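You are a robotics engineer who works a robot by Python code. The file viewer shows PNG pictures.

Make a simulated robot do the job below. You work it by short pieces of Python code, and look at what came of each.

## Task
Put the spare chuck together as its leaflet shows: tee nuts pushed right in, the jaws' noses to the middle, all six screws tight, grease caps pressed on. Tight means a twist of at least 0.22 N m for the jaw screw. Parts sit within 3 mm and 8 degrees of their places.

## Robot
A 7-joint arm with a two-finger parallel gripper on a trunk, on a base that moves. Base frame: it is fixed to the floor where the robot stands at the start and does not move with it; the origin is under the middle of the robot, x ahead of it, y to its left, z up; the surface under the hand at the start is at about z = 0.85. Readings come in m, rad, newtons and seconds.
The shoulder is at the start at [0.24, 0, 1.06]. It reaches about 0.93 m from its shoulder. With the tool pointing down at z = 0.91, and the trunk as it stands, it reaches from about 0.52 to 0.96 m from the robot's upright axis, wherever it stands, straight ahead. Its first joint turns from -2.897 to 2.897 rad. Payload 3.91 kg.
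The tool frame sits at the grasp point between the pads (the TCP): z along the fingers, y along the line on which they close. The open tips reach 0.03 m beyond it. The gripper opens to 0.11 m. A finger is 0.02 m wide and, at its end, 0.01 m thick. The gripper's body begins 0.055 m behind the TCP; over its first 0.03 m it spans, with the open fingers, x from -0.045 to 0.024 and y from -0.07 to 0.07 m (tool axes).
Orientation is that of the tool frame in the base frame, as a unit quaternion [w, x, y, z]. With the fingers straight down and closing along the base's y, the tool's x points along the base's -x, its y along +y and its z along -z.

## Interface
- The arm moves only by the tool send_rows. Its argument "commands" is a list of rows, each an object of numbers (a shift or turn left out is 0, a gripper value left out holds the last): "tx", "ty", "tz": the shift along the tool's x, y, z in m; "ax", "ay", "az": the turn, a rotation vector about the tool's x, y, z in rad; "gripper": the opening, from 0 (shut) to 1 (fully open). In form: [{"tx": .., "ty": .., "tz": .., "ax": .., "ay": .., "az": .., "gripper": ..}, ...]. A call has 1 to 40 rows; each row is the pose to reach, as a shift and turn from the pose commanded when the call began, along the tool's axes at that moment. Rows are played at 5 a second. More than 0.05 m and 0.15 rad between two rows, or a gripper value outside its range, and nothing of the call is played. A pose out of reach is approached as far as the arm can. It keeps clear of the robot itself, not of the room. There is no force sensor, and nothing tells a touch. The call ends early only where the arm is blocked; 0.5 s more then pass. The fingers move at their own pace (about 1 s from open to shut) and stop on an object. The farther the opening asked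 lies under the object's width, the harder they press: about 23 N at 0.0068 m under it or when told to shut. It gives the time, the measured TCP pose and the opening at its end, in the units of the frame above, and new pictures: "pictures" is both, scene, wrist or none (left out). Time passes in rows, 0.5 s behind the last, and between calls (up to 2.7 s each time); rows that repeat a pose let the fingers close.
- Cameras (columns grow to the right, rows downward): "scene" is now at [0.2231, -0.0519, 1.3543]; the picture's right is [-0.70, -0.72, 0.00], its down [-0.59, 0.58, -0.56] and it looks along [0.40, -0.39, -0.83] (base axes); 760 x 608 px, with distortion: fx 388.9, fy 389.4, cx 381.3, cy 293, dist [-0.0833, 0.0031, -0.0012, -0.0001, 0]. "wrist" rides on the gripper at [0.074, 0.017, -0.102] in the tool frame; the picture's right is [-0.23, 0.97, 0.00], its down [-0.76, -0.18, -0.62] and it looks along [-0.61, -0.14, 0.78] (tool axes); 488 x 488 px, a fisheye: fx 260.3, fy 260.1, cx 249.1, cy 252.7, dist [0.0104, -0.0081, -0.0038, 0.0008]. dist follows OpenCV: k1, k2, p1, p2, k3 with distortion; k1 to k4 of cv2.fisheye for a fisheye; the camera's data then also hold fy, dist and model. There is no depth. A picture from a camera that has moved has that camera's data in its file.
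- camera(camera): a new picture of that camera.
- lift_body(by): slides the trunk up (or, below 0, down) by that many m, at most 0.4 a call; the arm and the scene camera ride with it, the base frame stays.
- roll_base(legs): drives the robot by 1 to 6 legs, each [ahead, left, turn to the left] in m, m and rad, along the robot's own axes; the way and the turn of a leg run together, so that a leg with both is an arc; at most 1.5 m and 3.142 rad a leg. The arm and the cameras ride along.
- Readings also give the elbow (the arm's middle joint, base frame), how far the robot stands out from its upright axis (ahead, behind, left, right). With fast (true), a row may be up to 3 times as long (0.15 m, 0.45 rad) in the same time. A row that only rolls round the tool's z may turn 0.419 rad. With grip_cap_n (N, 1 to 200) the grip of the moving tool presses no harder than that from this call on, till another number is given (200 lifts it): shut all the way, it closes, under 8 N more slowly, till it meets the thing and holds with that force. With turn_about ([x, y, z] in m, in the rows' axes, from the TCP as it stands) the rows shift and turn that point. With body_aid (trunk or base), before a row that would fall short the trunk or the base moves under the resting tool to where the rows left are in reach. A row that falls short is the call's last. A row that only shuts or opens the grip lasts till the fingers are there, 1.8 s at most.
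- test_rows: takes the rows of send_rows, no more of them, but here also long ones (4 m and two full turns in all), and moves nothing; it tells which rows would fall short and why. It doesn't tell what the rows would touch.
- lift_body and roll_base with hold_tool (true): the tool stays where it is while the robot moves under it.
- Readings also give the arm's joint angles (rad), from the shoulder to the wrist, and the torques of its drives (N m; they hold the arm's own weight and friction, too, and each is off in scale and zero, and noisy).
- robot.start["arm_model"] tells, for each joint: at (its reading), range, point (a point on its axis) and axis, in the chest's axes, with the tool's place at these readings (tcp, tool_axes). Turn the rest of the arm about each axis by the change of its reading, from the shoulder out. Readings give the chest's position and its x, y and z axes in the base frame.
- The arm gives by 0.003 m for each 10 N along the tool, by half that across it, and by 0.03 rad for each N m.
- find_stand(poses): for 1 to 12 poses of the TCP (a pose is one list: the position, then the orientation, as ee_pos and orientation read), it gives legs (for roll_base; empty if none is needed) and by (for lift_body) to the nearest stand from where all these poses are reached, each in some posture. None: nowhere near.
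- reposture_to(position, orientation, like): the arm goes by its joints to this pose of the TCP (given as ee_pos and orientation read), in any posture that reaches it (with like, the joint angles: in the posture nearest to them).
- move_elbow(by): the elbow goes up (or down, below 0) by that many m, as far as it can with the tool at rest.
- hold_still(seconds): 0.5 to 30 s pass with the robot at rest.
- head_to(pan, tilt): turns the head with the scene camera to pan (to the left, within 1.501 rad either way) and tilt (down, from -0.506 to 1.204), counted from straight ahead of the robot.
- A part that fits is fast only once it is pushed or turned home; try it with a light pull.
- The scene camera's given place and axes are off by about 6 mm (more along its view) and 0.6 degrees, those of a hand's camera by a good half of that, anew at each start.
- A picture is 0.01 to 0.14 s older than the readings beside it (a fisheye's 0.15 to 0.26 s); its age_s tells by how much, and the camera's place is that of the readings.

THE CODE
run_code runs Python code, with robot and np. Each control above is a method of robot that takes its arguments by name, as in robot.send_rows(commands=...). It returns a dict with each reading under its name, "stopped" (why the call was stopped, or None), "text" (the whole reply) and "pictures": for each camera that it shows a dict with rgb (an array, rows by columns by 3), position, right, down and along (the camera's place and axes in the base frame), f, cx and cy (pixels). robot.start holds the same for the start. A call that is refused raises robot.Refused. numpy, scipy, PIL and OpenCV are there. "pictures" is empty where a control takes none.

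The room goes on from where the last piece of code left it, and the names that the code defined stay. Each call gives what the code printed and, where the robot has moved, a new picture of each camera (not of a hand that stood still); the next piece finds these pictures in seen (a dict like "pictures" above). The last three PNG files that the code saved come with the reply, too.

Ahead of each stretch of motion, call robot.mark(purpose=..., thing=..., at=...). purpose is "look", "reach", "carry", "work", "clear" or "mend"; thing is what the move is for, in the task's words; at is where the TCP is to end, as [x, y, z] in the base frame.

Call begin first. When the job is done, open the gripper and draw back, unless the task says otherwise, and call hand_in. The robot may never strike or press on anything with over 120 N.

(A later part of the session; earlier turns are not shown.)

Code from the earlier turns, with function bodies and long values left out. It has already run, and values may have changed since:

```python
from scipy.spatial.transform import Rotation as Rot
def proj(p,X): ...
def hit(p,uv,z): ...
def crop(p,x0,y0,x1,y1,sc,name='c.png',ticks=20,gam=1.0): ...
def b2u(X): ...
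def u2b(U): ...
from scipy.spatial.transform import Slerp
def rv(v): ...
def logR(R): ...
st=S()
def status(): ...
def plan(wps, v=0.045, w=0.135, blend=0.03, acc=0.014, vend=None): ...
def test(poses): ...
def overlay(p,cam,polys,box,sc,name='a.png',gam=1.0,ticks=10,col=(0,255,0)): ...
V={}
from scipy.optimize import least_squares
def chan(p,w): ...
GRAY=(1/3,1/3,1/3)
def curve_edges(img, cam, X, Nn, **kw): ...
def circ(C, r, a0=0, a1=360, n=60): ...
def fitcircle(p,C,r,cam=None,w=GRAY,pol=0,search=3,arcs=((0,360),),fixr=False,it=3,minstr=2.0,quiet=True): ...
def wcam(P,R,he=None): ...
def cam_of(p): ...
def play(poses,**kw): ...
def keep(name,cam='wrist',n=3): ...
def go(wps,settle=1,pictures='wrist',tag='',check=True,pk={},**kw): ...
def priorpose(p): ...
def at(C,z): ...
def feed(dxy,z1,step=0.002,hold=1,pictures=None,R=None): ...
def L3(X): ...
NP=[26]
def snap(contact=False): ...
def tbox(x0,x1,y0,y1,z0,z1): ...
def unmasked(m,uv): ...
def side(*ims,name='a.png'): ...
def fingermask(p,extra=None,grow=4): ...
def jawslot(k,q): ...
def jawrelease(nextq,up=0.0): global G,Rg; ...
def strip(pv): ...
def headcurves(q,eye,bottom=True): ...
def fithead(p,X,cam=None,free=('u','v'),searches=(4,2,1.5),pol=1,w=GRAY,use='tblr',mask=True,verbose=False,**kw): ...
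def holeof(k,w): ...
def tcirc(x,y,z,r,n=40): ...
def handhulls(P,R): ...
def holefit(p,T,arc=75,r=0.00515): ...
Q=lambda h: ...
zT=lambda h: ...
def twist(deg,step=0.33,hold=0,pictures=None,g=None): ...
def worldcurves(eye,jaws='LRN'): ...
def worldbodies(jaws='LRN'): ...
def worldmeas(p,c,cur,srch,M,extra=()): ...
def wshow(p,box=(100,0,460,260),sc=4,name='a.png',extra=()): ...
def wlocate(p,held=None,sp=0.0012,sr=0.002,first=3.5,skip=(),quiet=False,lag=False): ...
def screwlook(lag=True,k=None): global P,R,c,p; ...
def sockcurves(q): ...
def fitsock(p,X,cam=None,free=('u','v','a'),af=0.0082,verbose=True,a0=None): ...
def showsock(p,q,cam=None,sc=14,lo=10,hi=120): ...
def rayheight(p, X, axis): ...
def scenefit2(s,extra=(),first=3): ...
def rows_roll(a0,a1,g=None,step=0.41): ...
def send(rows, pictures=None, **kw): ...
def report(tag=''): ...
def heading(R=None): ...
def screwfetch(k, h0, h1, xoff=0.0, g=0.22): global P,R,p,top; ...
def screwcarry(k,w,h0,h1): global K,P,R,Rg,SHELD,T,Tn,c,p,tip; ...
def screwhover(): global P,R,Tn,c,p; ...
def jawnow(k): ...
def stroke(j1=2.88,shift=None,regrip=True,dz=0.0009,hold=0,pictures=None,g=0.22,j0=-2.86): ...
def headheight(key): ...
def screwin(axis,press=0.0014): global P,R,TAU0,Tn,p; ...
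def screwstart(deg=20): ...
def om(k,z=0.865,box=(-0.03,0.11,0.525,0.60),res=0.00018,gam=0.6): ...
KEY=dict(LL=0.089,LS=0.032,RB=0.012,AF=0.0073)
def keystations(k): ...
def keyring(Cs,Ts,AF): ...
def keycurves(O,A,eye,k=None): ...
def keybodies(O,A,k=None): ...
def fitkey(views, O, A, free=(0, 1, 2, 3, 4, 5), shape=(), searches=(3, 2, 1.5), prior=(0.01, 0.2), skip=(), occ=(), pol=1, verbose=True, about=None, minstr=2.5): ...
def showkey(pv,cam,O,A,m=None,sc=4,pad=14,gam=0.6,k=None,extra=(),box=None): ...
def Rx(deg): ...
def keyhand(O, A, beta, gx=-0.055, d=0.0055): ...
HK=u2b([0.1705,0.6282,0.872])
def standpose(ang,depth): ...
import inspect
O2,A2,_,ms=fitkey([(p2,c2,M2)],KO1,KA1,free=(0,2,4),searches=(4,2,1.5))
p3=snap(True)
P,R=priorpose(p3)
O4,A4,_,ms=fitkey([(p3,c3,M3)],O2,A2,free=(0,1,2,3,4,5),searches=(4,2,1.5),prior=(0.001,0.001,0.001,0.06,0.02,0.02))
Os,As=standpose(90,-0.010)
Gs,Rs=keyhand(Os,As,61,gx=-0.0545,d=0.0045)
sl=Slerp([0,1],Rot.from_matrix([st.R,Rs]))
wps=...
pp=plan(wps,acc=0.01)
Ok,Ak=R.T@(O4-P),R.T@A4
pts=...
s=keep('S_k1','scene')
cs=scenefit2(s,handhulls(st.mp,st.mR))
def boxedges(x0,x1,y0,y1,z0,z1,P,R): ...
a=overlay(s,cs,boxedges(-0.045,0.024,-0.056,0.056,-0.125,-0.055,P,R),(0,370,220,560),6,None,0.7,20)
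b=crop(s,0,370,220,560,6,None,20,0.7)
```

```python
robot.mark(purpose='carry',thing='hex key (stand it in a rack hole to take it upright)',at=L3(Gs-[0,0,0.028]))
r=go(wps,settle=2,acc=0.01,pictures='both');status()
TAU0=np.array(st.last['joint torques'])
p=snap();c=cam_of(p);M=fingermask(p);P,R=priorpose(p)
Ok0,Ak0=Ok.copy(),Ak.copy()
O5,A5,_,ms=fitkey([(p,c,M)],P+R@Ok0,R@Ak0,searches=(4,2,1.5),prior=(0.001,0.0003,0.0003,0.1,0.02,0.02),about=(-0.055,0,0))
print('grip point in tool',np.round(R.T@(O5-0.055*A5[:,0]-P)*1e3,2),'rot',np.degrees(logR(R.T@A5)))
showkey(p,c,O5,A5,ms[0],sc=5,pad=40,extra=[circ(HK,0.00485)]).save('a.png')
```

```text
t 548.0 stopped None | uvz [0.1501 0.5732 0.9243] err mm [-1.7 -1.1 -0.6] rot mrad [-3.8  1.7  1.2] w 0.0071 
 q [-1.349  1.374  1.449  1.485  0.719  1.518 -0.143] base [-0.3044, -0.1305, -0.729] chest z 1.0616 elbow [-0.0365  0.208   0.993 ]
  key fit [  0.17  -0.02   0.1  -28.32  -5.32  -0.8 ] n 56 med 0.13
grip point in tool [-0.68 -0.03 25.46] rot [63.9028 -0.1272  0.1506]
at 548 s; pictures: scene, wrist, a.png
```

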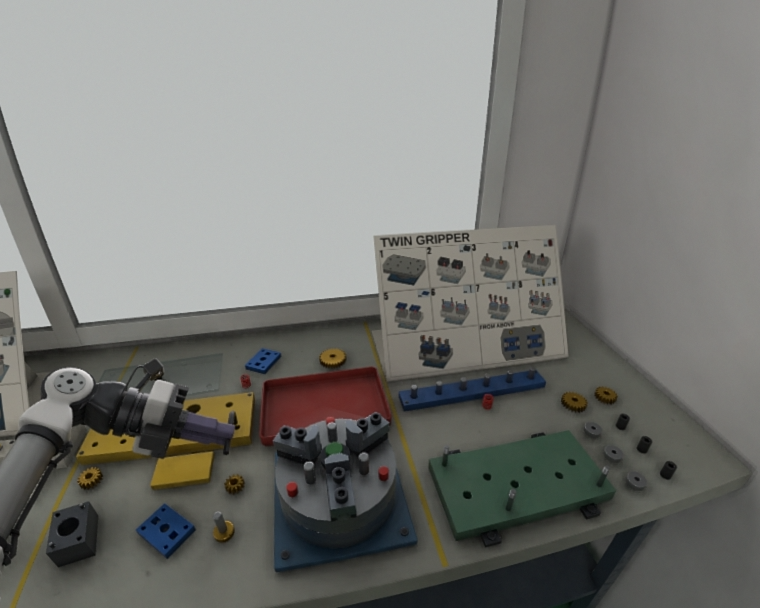

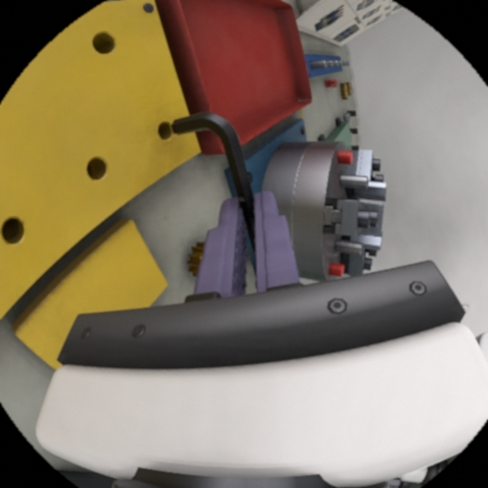

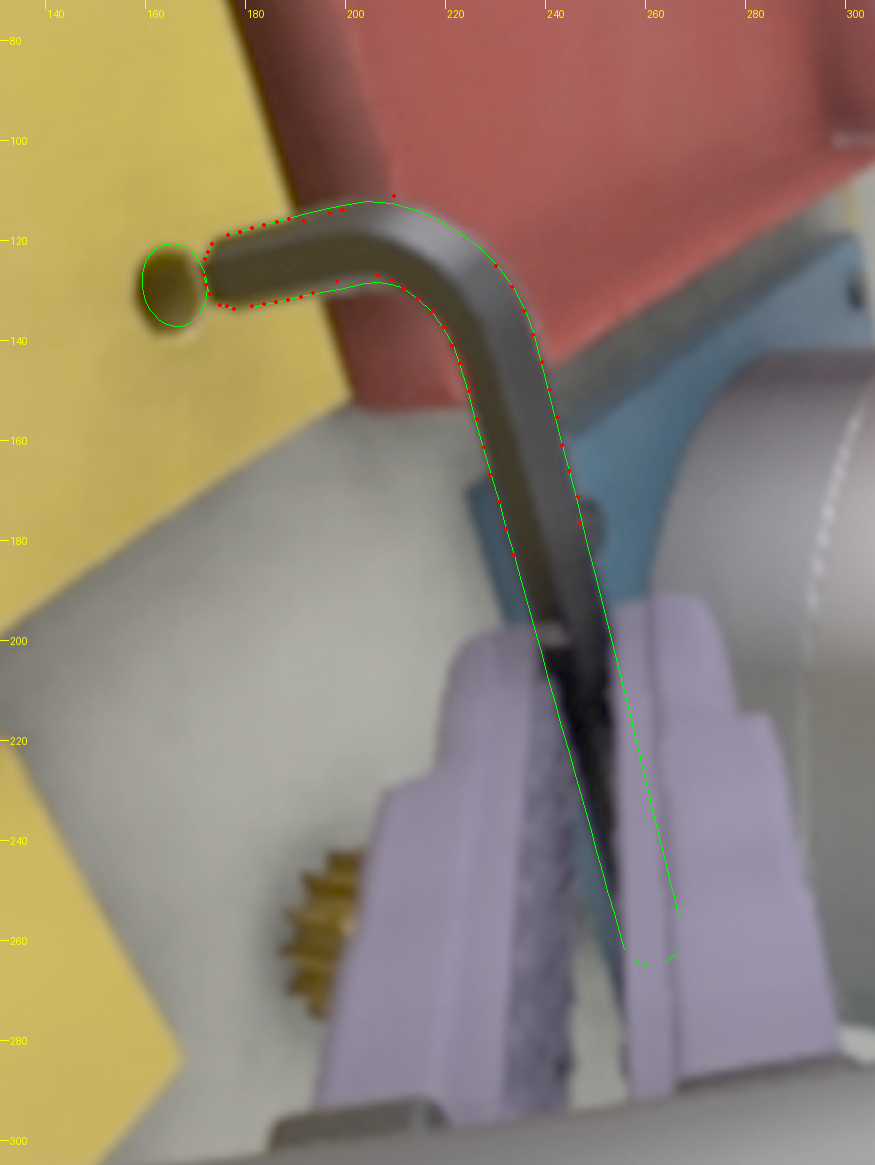

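```python
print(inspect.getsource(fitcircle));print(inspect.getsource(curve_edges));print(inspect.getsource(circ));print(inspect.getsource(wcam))
s=keep('S_k2','scene');cs=scenefit2(s,handhulls(st.mp,st.mR))
a=showkey(s,cs,O5,A5,None,sc=12,pad=14,extra=[circ(HK,0.00485)])
uv=proj(cs,HK[None])[0]
b=crop(s,uv[0]-28,uv[1]-40,uv[0]+28,uv[1]+25,12,None,10,0.7)
side(a,b,name='e.png')
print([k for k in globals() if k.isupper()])
```

```text
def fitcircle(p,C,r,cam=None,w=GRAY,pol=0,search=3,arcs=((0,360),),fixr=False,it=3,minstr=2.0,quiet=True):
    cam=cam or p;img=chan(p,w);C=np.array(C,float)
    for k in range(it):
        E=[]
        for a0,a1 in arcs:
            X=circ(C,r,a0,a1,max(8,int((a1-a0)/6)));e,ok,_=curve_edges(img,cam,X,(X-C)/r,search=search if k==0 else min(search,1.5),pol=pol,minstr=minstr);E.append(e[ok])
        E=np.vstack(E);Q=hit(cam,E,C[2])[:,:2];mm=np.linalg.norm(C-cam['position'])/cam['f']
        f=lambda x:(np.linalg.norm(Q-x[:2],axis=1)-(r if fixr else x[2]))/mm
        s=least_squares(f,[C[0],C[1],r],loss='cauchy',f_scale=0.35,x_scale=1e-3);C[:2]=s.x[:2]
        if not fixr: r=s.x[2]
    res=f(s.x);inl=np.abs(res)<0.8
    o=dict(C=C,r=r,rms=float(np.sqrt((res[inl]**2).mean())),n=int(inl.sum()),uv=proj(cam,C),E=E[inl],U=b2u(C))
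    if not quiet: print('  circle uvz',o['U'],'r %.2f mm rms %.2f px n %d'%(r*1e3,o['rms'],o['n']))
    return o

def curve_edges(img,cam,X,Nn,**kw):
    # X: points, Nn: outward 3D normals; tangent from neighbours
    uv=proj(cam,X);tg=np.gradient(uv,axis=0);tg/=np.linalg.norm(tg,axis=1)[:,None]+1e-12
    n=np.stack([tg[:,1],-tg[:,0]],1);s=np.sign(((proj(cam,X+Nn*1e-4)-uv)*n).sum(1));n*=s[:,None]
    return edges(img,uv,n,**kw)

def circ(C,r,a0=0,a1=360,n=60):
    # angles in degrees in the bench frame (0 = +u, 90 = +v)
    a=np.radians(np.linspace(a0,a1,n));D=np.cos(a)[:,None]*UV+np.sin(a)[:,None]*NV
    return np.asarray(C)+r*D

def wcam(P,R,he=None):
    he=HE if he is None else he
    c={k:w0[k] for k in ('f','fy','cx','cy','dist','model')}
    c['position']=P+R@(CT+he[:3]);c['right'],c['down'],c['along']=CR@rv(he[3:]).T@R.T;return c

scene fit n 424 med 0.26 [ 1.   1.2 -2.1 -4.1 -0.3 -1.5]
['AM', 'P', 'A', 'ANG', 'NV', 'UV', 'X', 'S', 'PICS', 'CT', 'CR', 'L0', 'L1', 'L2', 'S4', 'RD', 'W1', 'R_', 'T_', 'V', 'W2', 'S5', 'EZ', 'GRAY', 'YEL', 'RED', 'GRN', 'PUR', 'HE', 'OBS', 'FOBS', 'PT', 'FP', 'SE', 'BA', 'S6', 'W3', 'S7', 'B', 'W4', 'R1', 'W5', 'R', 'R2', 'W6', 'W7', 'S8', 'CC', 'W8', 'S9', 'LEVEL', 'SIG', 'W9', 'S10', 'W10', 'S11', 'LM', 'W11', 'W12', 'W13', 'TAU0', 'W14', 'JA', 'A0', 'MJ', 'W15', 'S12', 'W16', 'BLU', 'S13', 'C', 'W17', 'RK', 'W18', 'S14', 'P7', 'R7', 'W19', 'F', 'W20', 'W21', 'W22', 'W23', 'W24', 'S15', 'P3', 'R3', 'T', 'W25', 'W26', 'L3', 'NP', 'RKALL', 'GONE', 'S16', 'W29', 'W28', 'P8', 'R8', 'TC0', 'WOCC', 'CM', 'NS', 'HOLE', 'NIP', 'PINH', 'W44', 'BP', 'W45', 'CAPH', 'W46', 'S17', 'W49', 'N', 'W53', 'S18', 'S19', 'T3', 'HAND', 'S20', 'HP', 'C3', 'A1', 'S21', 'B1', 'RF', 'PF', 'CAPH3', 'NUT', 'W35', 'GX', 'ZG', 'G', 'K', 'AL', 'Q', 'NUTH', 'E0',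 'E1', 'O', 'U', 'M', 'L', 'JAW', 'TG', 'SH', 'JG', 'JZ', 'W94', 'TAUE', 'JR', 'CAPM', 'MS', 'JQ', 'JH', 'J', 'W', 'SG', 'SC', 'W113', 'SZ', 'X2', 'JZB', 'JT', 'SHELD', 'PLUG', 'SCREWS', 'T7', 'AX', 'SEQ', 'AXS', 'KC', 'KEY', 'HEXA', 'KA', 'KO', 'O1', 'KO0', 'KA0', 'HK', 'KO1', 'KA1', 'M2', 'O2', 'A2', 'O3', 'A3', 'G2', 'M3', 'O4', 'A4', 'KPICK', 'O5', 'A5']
at 548 s; pictures: e.png
```

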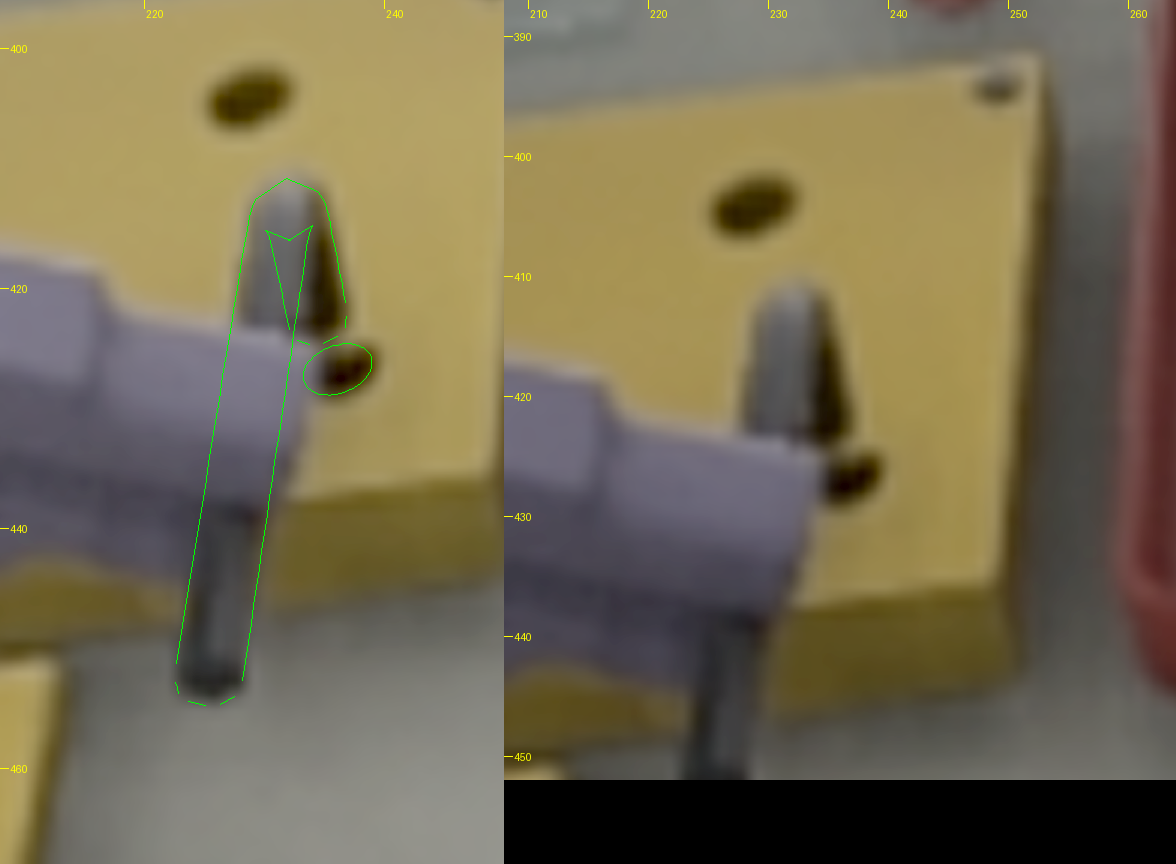

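```python
s1=V['S_k1'];print(np.abs(s1['position']-s['position']).max())
cs=s['fit']
H0=[(0.1705,0.6282,0.00485),(0.1227,0.6282,0.00485),(0.0749,0.6282,0.00485),(0.151,0.688,0.0062)]
HS=[];HW=[]
for u,v,rr in H0:
    o=fitcircle(s1,u2b([u,v,0.872]),rr,cam=cs,w=GRAY,pol=0,search=2.5,quiet=False);HS.append(o)
    o=fitcircle(p,o['C'],rr,cam=c,w=GRAY,pol=0,search=3.5,quiet=False,arcs=((60,330),) if u>0.17 else ((0,360),));HW.append(o)
ims=[overlay(p,c,[circ(o['C'],o['r'])]+[(e,(255,0,0)) for e in hit(c,o['E'],0.872)[::3]],(o['uv'][0]-18,o['uv'][1]-18,o['uv'][0]+18,o['uv'][1]+18),9,None,0.8,10) for o in HW]
side(*ims,name='a.png')
```

```text
9.999999999998899e-05
  circle uvz [0.1711 0.6278 0.872 ] r 5.25 mm rms 0.14 px n 60
  circle uvz [0.169  0.6279 0.872 ] r 4.92 mm rms 0.25 px n 45
  circle uvz [0.1234 0.6275 0.872 ] r 4.96 mm rms 0.08 px n 60
  circle uvz [0.1221 0.6276 0.872 ] r 5.00 mm rms 0.22 px n 60
  circle uvz [0.0757 0.6272 0.872 ] r 4.86 mm rms 0.05 px n 60
  circle uvz [0.0753 0.6273 0.872 ] r 4.98 mm rms 0.19 px n 54
  circle uvz [0.1512 0.6871 0.872 ] r 6.40 mm rms 0.06 px n 60
  circle uvz [0.1492 0.6862 0.872 ] r 6.29 mm rms 0.16 px n 60
at 548 s; pictures: a.png
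```

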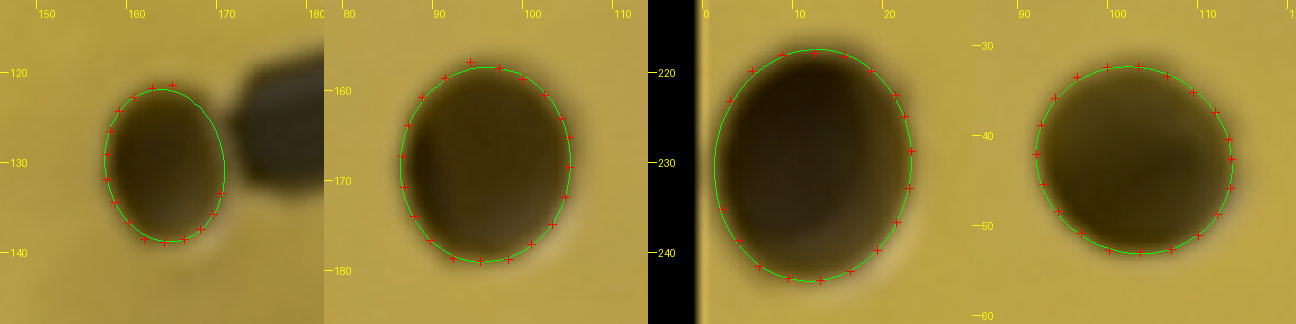

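```python
RH=[(o['C'].copy(),r_) for o,r_ in zip(HS,(0.00495,0.00495,0.00495,0.0063))]
def racklocate(p,holes=None,arcs={},sr=0.003,first=3.5,held=None):
    P0,R0=priorpose(p);x=np.zeros(6);M=fingermask(p,held,grow=2);img=chan(p,GRAY)
    for srch in(first,2,1.5):
        c=wcam(P0+x[:3],rv(x[3:])@R0);ms=[]
        for i,(C,r_) in enumerate(holes or RH):
            X=circ(C,r_,0,354,60);uv=proj(c,X)
            if uv.min()<1 or uv.max()>486: continue
            e,ok,_=curve_edges(img,c,X,(X-C)/r_,search=srch,pol=1,minstr=4);ok&=unmasked(M,uv)
            if ok.sum()>5: ms.append((C,r_,e[ok]))
        def f(x):
            c=wcam(P0+x[:3],rv(x[3:])@R0);r=np.concatenate([(np.linalg.norm(hit(c,e,C[2])[:,:2]-C[:2],axis=1)-r_)*c['f']/np.linalg.norm(C-c['position']) for C,r_,e in ms])
            r=np.sign(r)*0.5*np.sqrt(np.log1p((r/0.5)**2));return np.r_[r/0.8,x[:3]/0.003,x[3:]/sr]
        s_=least_squares(f,x,x_scale=1e-3);x=s_.x
    p['pose']=(P0+x[:3],rv(x[3:])@R0);print('racklocate holes',len(ms),'med %.2f'%(0.8*np.median(np.abs(s_.fun))),'d uvz',np.round(b2u(x[:3])*1e3,1),np.round(x[3:]*1e3,1));return p['pose']
P,R=racklocate(p,held=keybodies(Ok,Ak));c=cam_of(p)
occ=[P+tbox(-0.012,0.012,y0,y1,-0.06,0.031)@R.T for y0,y1 in((0.0036,0.018),(-0.018,-0.0036))]
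O6,A6,_,ms=fitkey([(p,c,M),(s,cs,None)],P+R@Ok0,R@Ak0,searches=(3,2,1.5),prior=(0.001,0.001,0.001,0.1,0.02,0.02),about=(-0.055,0,0),occ=occ)
print('grip point in tool',np.round(R.T@(O6-0.055*A6[:,0]-P)*1e3,2),'rot',np.degrees(logR(R.T@A6)))
tip=O6+KEY['LS']*A6[:,2];print('tip-hole',np.round(b2u(tip-RH[0][0])*1e3,2),'short dir',b2u(A6[:,2]),'long',b2u(A6[:,0]))
O7,A7,_,ms7=fitkey([(p,c,M)],P+R@Ok0,R@Ak0,searches=(3,2,1.5),prior=(0.001,0.0003,0.0003,0.1,0.02,0.02),about=(-0.055,0,0));print('wrist only tip-hole',np.round(b2u(O7+KEY['LS']*A7[:,2]-RH[0][0])*1e3,2),b2u(A7[:,2]))
side(showkey(p,c,O6,A6,ms[0],sc=5,pad=20,extra=[circ(*RH[0])]),showkey(s,cs,O6,A6,ms[1],sc=14,pad=10,extra=[circ(*RH[0])]),name='b.png')
```

```text
racklocate holes 4 med 0.20 d uvz [0.3 0.  2. ] [-1.5 -2.2 -0.6]
  key fit [ -0.06   0.12   0.5  -20.7    3.14  -0.28] n 108 med 0.10
grip point in tool [-0.91 -0.34 25.75] rot [64.3379  0.2867  0.4537]
tip-hole [-1.04  0.4  11.64] short dir [-0.0558  0.0114 -0.9984] long [0.0039 0.9999 0.0112]
  key fit [  0.17  -0.02   0.1  -28.29  -5.18  -0.84] n 56 med 0.13
wrist only tip-hole [-0.98  0.37 11.59] [-0.0482  0.003  -0.9988]
at 548 s; pictures: b.png
```

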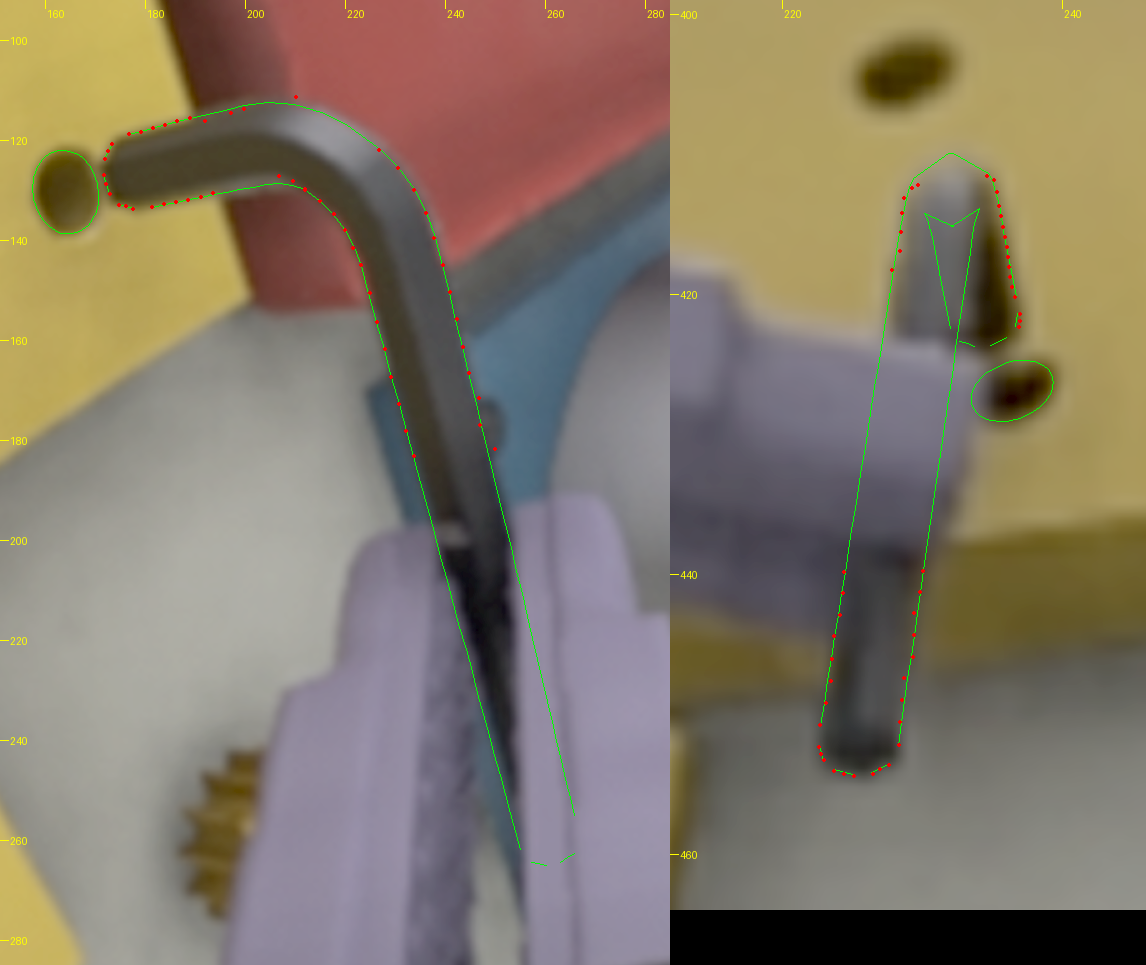

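```python
Ok,Ak=R.T@(O6-P),R.T@A6
HK2=RH[0][0].copy()
def keytarget(P,R,Ok,Ak,tipw,Aw):
    # commanded pose that brings the held key's short tip to tipw with axes Aw, given the true pose P,R of the present command
    R2=Aw@Ak.T;P2=tipw-R2@(Ok+KEY['LS']*Ak[:,2]);dR=R2@R.T
    return st.p+(P2-P),dR@st.R
_,As=standpose(90,0)
Aw=rv(0.15*logR(A6@As.T))@As
G1,R1_=keytarget(P,R,Ok,Ak,HK2+[0,0,0.0025],Aw)
print(b2u(G1-st.p)*1e3,np.degrees(logR(R1_@st.R.T)))
r=go([(G1,R1_,None,0.004)],settle=3,acc=0.004,pictures='both');status();report()
def keycheck(name=None,usescene=True):
    global p,P,R,O6,A6,s,cs
    p=snap(True);P,R=racklocate(p,held=keybodies(Ok,Ak));c=cam_of(p);M=fingermask(p)
    occ=[P+tbox(-0.012,0.012,y0,y1,-0.06,0.031)@R.T for y0,y1 in((0.0036,0.018),(-0.018,-0.0036))]+[HK2+tbox(-0.03,0.03,-0.03,0.03,-0.03,-0.0005)]
    views=[(p,c,M)]
    if usescene: s=keep('S_k%d'%NP[0],'scene');cs=scenefit2(s,handhulls(P,R));views.append((s,cs,None))
    O6,A6,_,ms=fitkey(views,P+R@Ok,R@Ak,searches=(3,2,1.5),prior=(0.0005,0.0003,0.0003,0.03,0.02,0.01),about=(-0.055,0,0),occ=occ)
    print('grip point in tool',np.round(R.T@(O6-0.055*A6[:,0]-P)*1e3,2),'rot',np.degrees(logR(R.T@A6)))
    print('tip-hole',np.round(b2u(O6+KEY['LS']*A6[:,2]-HK2)*1e3,2),'short dir',b2u(A6[:,2]),'long',b2u(A6[:,0]))
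    ims=[showkey(p,c,O6,A6,ms[0],sc=5,pad=20,extra=[circ(*RH[0])])]+([showkey(s,cs,O6,A6,ms[1],sc=14,pad=10,extra=[circ(*RH[0])])] if usescene else [])
    side(*ims,name=name or 'a.png')
keycheck()
```

```text
[-0.7989 -0.0597 -9.6576] [-1.6602  2.2228  0.1753]
t 549.7 stopped None | uvz [0.1484 0.5735 0.9155] err mm [-0.8 -0.6  0.3] rot mrad [-0.4 -6.   0.2] w 0.0071 
 q [-1.351  1.344  1.456  1.466  0.707  1.529 -0.126] base [-0.3044, -0.1305, -0.729] chest z 1.0616 elbow [-0.0369  0.2075  0.9841]
 t 549.7 j7 -0.126 tau7 0.07 z 0.9155 (err 0.3) rot err [3.7 2.3 4.1] F [-0.2  0.2 -0.2] w 0.0071
racklocate holes 3 med 0.17 d uvz [ 1.  -0.9  0.3] [-1.4 -2.2 -1. ]
scene fit n 425 med 0.27 [ 1.1  1.4 -2.3 -4.7 -0.3 -1.7]
  key fit [ 0.19 -0.51 -0.43  3.29 -2.76 -0.53] n 106 med 0.18
grip point in tool [-0.72 -0.17 25.11] rot [64.5267  0.1632  0.3375]
tip-hole [-0.67 -0.66  1.74] short dir [-0.0179  0.0019 -0.9998] long [0.0015 1.     0.0019]
at 550 s; pictures: scene, wrist, a.png
```

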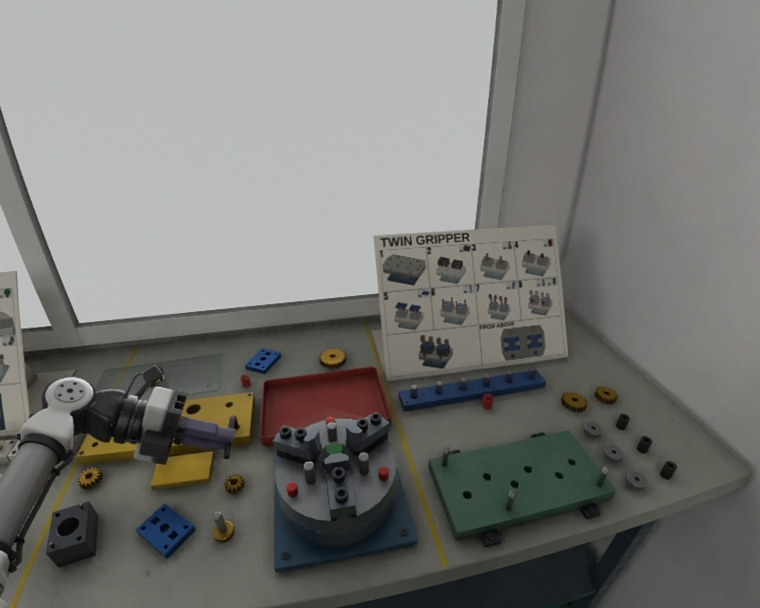

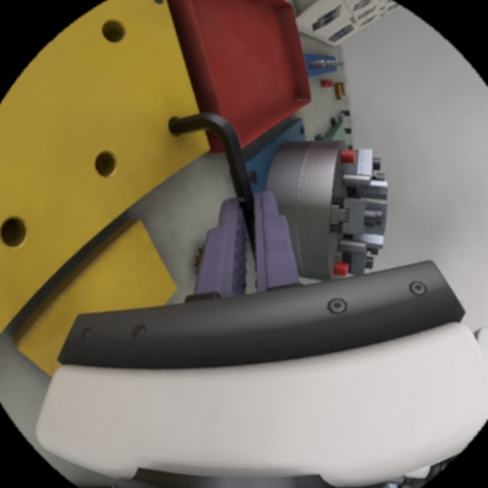

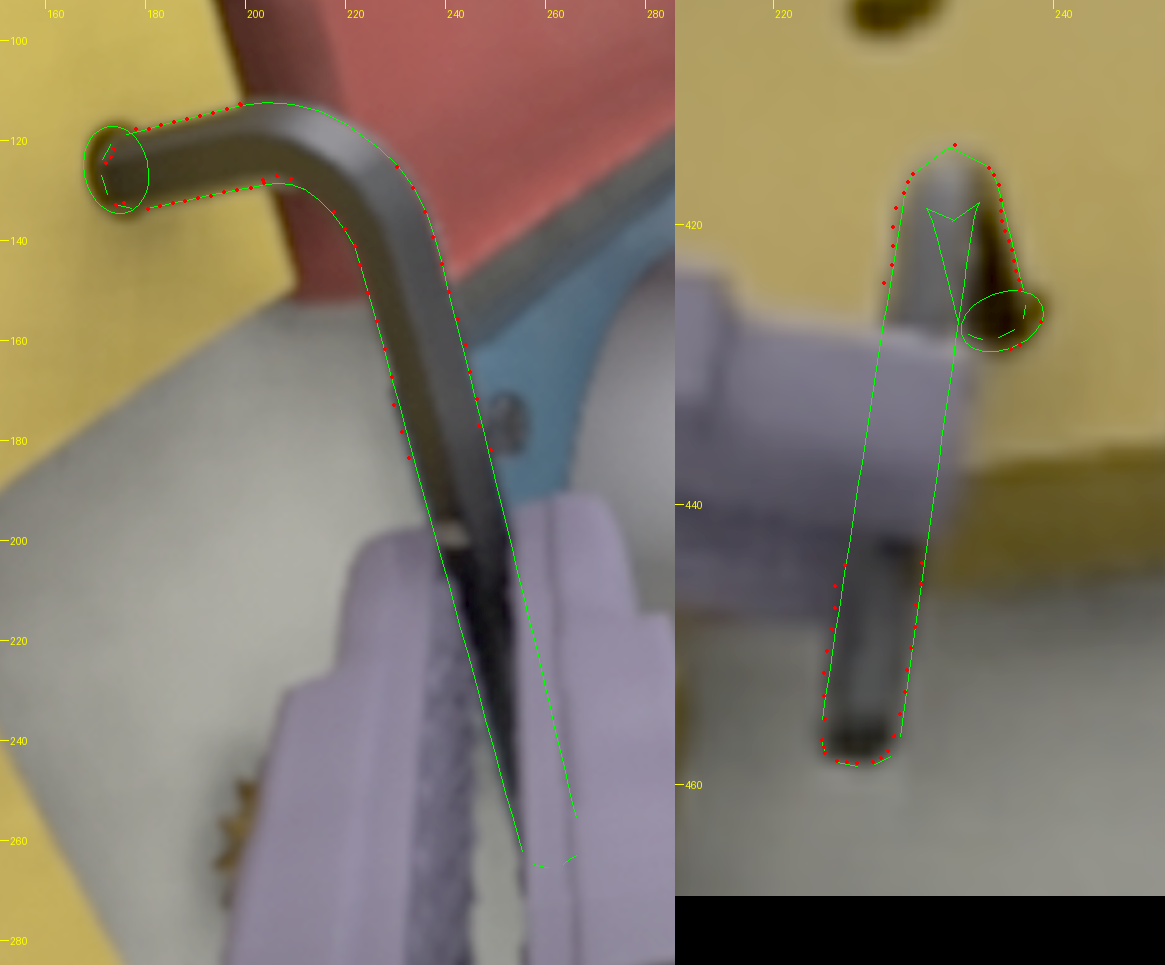

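```python
c=cam_of(p)
for C_,r_ in RH:
    uv=proj(c,C_[None])[0];o=fitcircle(p,C_,r_,cam=c,pol=1,search=3,fixr=True,arcs=((100,260),) if C_ is RH[0][0] else ((0,360),)) if uv.min()>8 else None
    if o: print(uv,np.round(b2u(o['C']-C_)*1e3,2),o['n'],o['rms'])
Ow,Aw_=P+R@Ok,R@Ak
print('fixed in-hand model: tip-hole',np.round(b2u(Ow+KEY['LS']*Aw_[:,2]-HK2)*1e3,2))
box=(160,105,205,145)
side(crop(p,*box,16,None,10,0.7),showkey(p,c,Ow,Aw_,None,sc=16,box=list(box),extra=[circ(*RH[0])]),name='b.png')
```

```text
[174.3919 125.9499] [ 0.04 -0.19  0.  ] 21 0.2263644928782953
[104.8401 163.9653] [0.03 0.05 0.  ] 49 0.3063907913089203
[ 12.8164 232.5144] [0.21 0.05 0.  ] 47 0.16334744746221963
[113.0969  30.9397] [-0.06  0.03  0.  ] 60 0.16306623569308326
fixed in-hand model: tip-hole [-0.04 -0.77  1.45]
at 550 s; pictures: b.png
```

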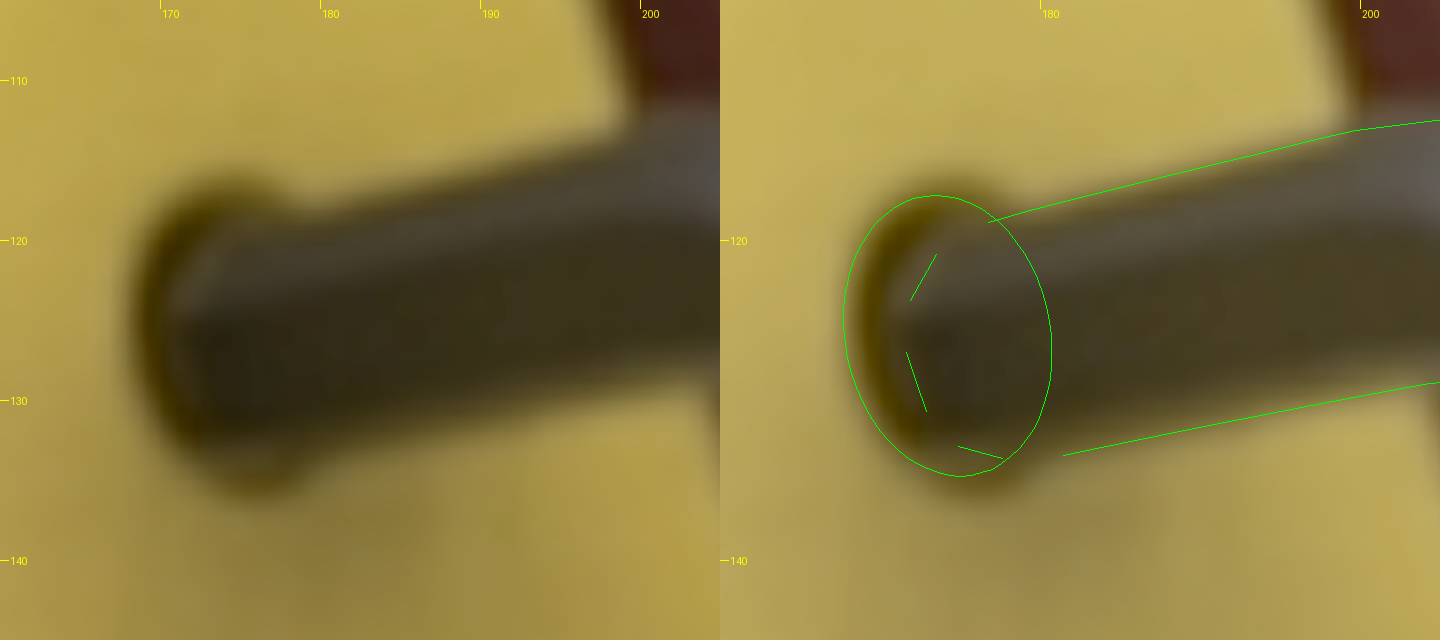

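```python
z0=st.p[2]
F=feed(np.array([0.0003,0.0005]),z0-0.006,step=0.0015,hold=1,pictures='wrist')
p=snap(True);c=wcam(np.zeros(3),np.eye(3))
Oq,Aq,_,ms=fitkey([(p,c,fingermask(p))],Ok,Ak,searches=(3,2,1.5),prior=(0.0005,0.0003,0.0003,0.03,0.05,0.01),about=(-0.055,0,0),skip=('tipS',))
showkey(p,c,Ok,Ak,ms[0],sc=5,pad=20).save('a.png')
```

```text
feed z cmd 0.9092 read 0.9106 (err 1.4) F [ 0.2  0.1 -0.3] w 0.0071
  key fit [ 0.14  0.11 -0.17  6.69 -6.19 -0.7 ] n 47 med 0.14
at 551 s; pictures: scene, wrist, a.png
```

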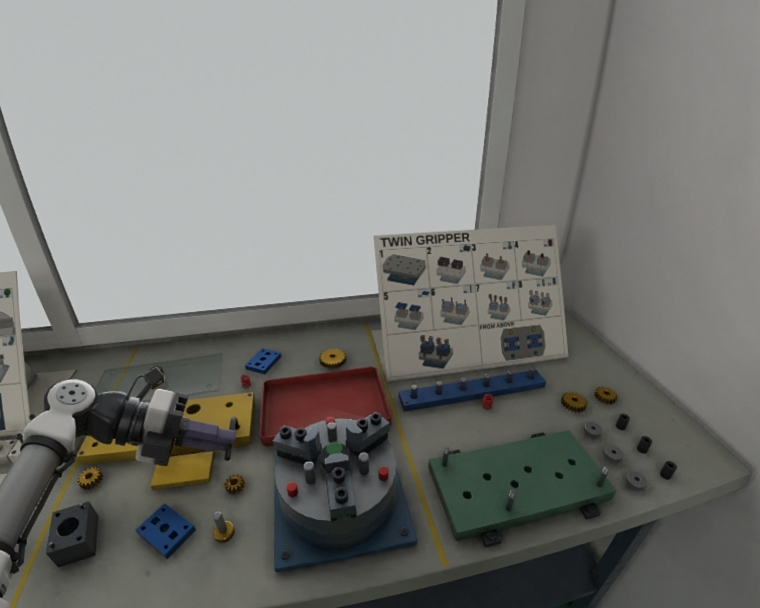

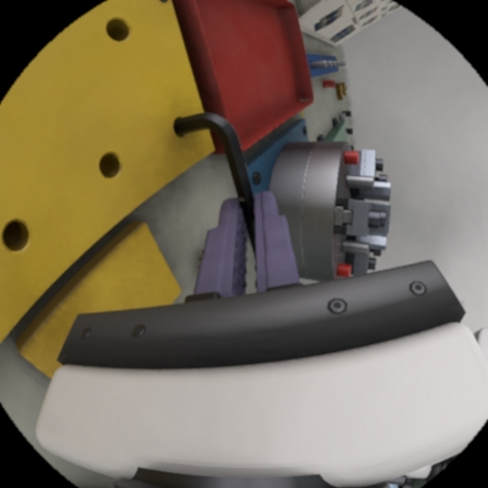

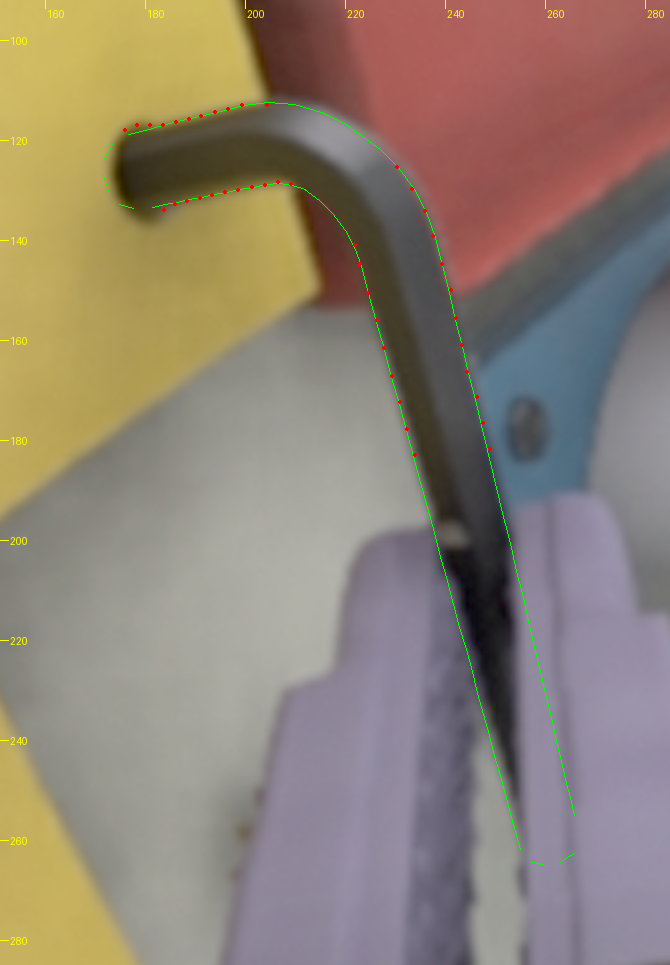

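```python
F=feed(None,st.p[2]-0.0140,step=0.003,hold=2,pictures='both');report()
keycheck()
```

```text
feed z cmd 0.8952 read 0.8960 (err 0.8) F [-1.  -3.1  1. ] w 0.0071
 t 552.5 j7 -0.098 tau7 0.08 z 0.8960 (err 0.8) rot err [ 0.9 -0.   5.7] F [-1.  -3.1  1. ] w 0.0071
racklocate holes 4 med 0.22 d uvz [ 0.7 -0.3  2. ] [-1.4  0.3  1.9]
scene fit n 421 med 0.27 [ 0.7  1.2 -2.6 -4.3 -1.2 -1.7]
  key fit [ 0.13 -0.43 -0.26  2.02 -0.93  3.87] n 78 med 0.18
grip point in tool [-0.77 -0.29 25.25] rot [64.4544  0.1151  0.6219]
tip-hole [ -0.73   0.52 -16.17] short dir [-0.0125  0.002  -0.9999] long [0.0053 1.     0.002 ]
at 553 s; pictures: scene, wrist, a.png
```

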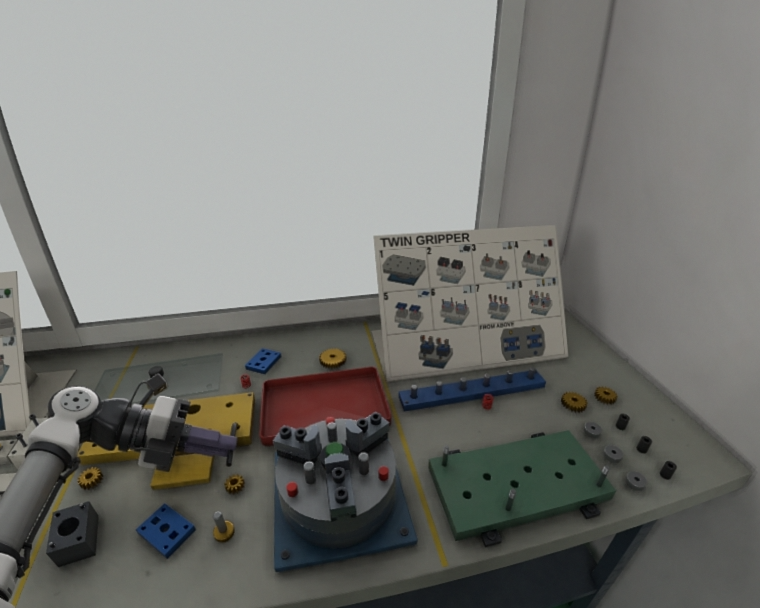

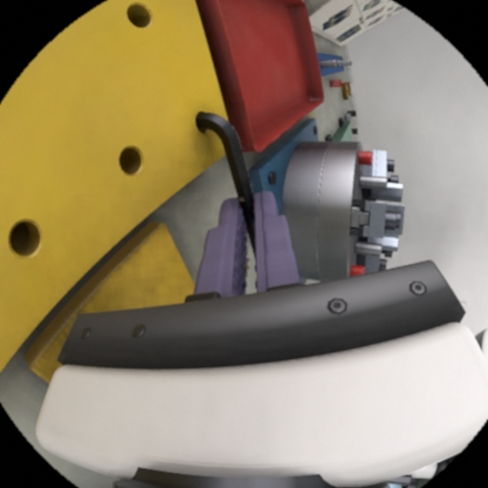

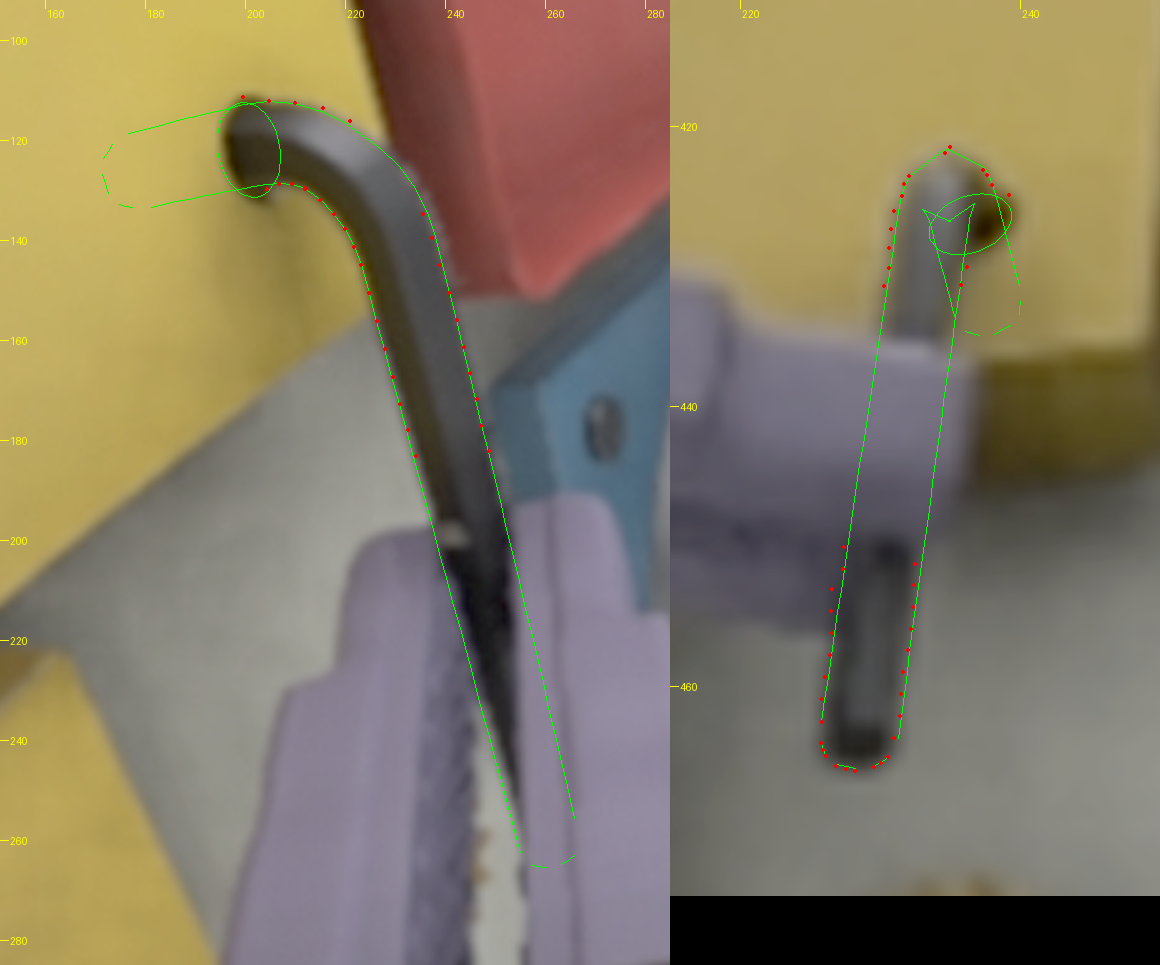

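```python
for rows,kw in [([dict(az=0.4),dict(az=0.4,tx=0.5)],{}),([dict(az=0.4,tx=0.0012),dict(az=0.4,tx=0.5)],{}),([dict(az=0.4,tz=0.0001),dict(az=0.4,tx=0.5)],{}),([dict(az=0.4),dict(az=0.4,tx=0.5)],dict(turn_about=[0.003,0,0.05]))]:
    try: robot.send_rows(commands=rows,**kw);print('PLAYED?!')
    except robot.Refused as e: print('refused:',e)
```

```text
refused: row 2 steps farther than a row can; nothing moved
refused: row 2 steps farther than a row can; nothing moved
refused: row 2 steps farther than a row can; nothing moved
refused: row 2 steps farther than a row can; nothing moved
at 553 s; pictures: scene, wrist
```

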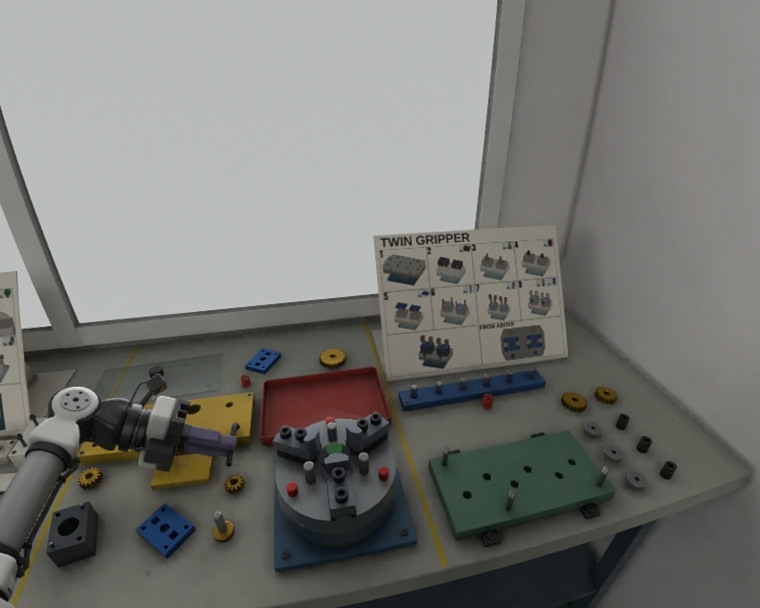

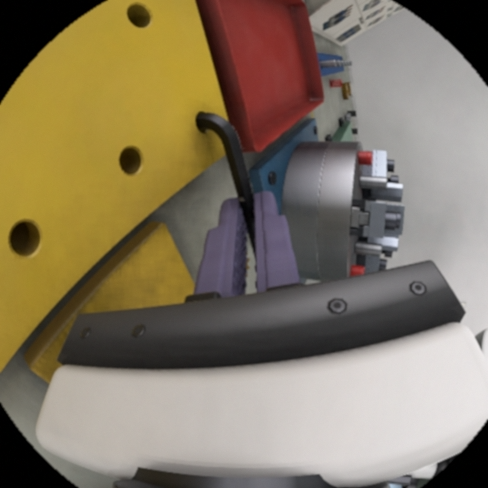

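```python
for rows,kw in [([dict(az=0.45),dict(az=0.45,tx=0.5)],{}),([dict(az=0.4,tx=0.004),dict(az=0.4,tx=0.5)],{}),([dict(az=0.4,tx=0.02),dict(az=0.4,tx=0.5)],{}),([dict(az=0.4,ax=0.004),dict(az=0.4,tx=0.5)],{})]:
    try: robot.send_rows(commands=rows,**kw);print('PLAYED?!')
    except robot.Refused as e: print('refused:',e)
```

```text
refused: row 1 steps farther than a row can; nothing moved
refused: row 1 steps farther than a row can; nothing moved
refused: row 1 steps farther than a row can; nothing moved
refused: row 2 steps farther than a row can; nothing moved
at 553 s; pictures: scene, wrist
```

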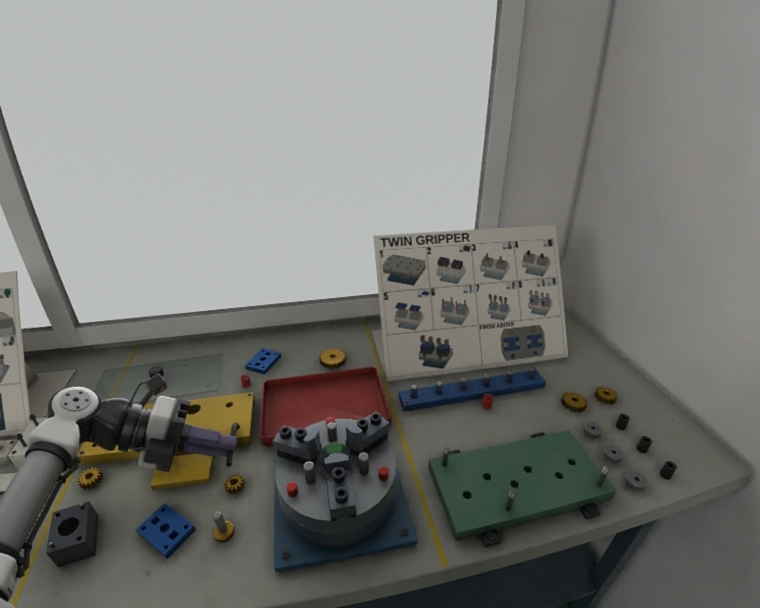

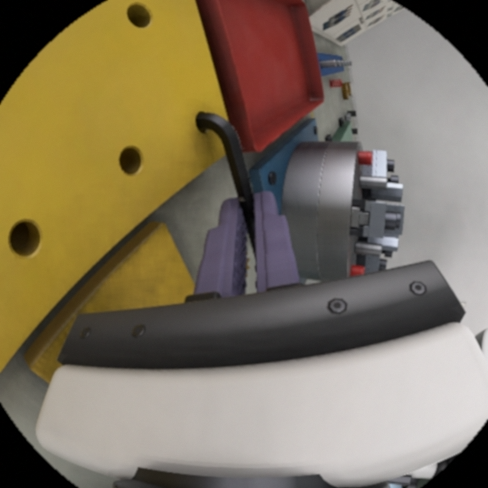

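```python
KSTAND=dict(p=st.p.copy(),R=st.R.copy(),P=P.copy(),Rm=R.copy(),Ok=Ok.copy(),Ak=Ak.copy(),q=st.q.copy(),pic=p)
robot.mark(purpose='clear',thing='hex key (let go to take it upright)',at=L3(st.p-0.016*st.R[:,2]))
G1=st.p+u2b([0.0003,-0.0007,-0.0005])
r=play([(G1,st.R,None),(G1,st.R,0.09),(G1,st.R,0.2),(G1,st.R,0.2)],pictures='both');report()
p=snap();P,R=racklocate(p,held=keybodies(Ok,Ak));c=cam_of(p);M=fingermask(p)
s=keep('S_k%d'%NP[0],'scene');cs=scenefit2(s,handhulls(P,R))
def fingerocc(P,R,w): return [P+tbox(-0.012,0.012,y0,y1,-0.06,0.031)@R.T for y0,y1 in((w/2,w/2+0.016),(-w/2-0.016,-w/2))]
RACKOCC=[HK2+tbox(-0.03,0.03,-0.03,0.03,-0.03,0.001)]
O7,A7,_,ms=fitkey([(p,c,M),(s,cs,None)],O6,A6,searches=(8,5,3,2,1.5),prior=(0.001,0.001,0.003,0.05,0.1,0.1),about=(0,0,0.02),occ=fingerocc(P,R,st.w)+RACKOCC)
print('tip-hole',np.round(b2u(O7+KEY['LS']*A7[:,2]-HK2)*1e3,2),'short dir',b2u(A7[:,2]),'long',b2u(A7[:,0]))
side(showkey(p,c,O7,A7,ms[0],sc=5,pad=20),showkey(s,cs,O7,A7,ms[1],sc=14,pad=10),name='a.png')
```

```text
t 553.8 j7 -0.094 tau7 0.12 z 0.8939 (err -0.8) rot err [1.9 0.6 8.3] F [-0.   0.5 -0.2] w 0.022
racklocate holes 3 med 0.21 d uvz [0.7 0.1 1.2] [-3.1 -0.9 -1.2]
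scene fit n 427 med 0.28 [ 0.9  1.2 -2.5 -4.4 -0.8 -1.7]
  key fit [ -0.53  -0.19   0.1   52.43  54.95 -28.68] n 114 med 0.17
tip-hole [ -1.48   0.56 -16.23] short dir [-0.0653  0.0565 -0.9963] long [-0.0212  0.9981  0.058 ]
at 554 s; pictures: scene, wrist, a.png
```

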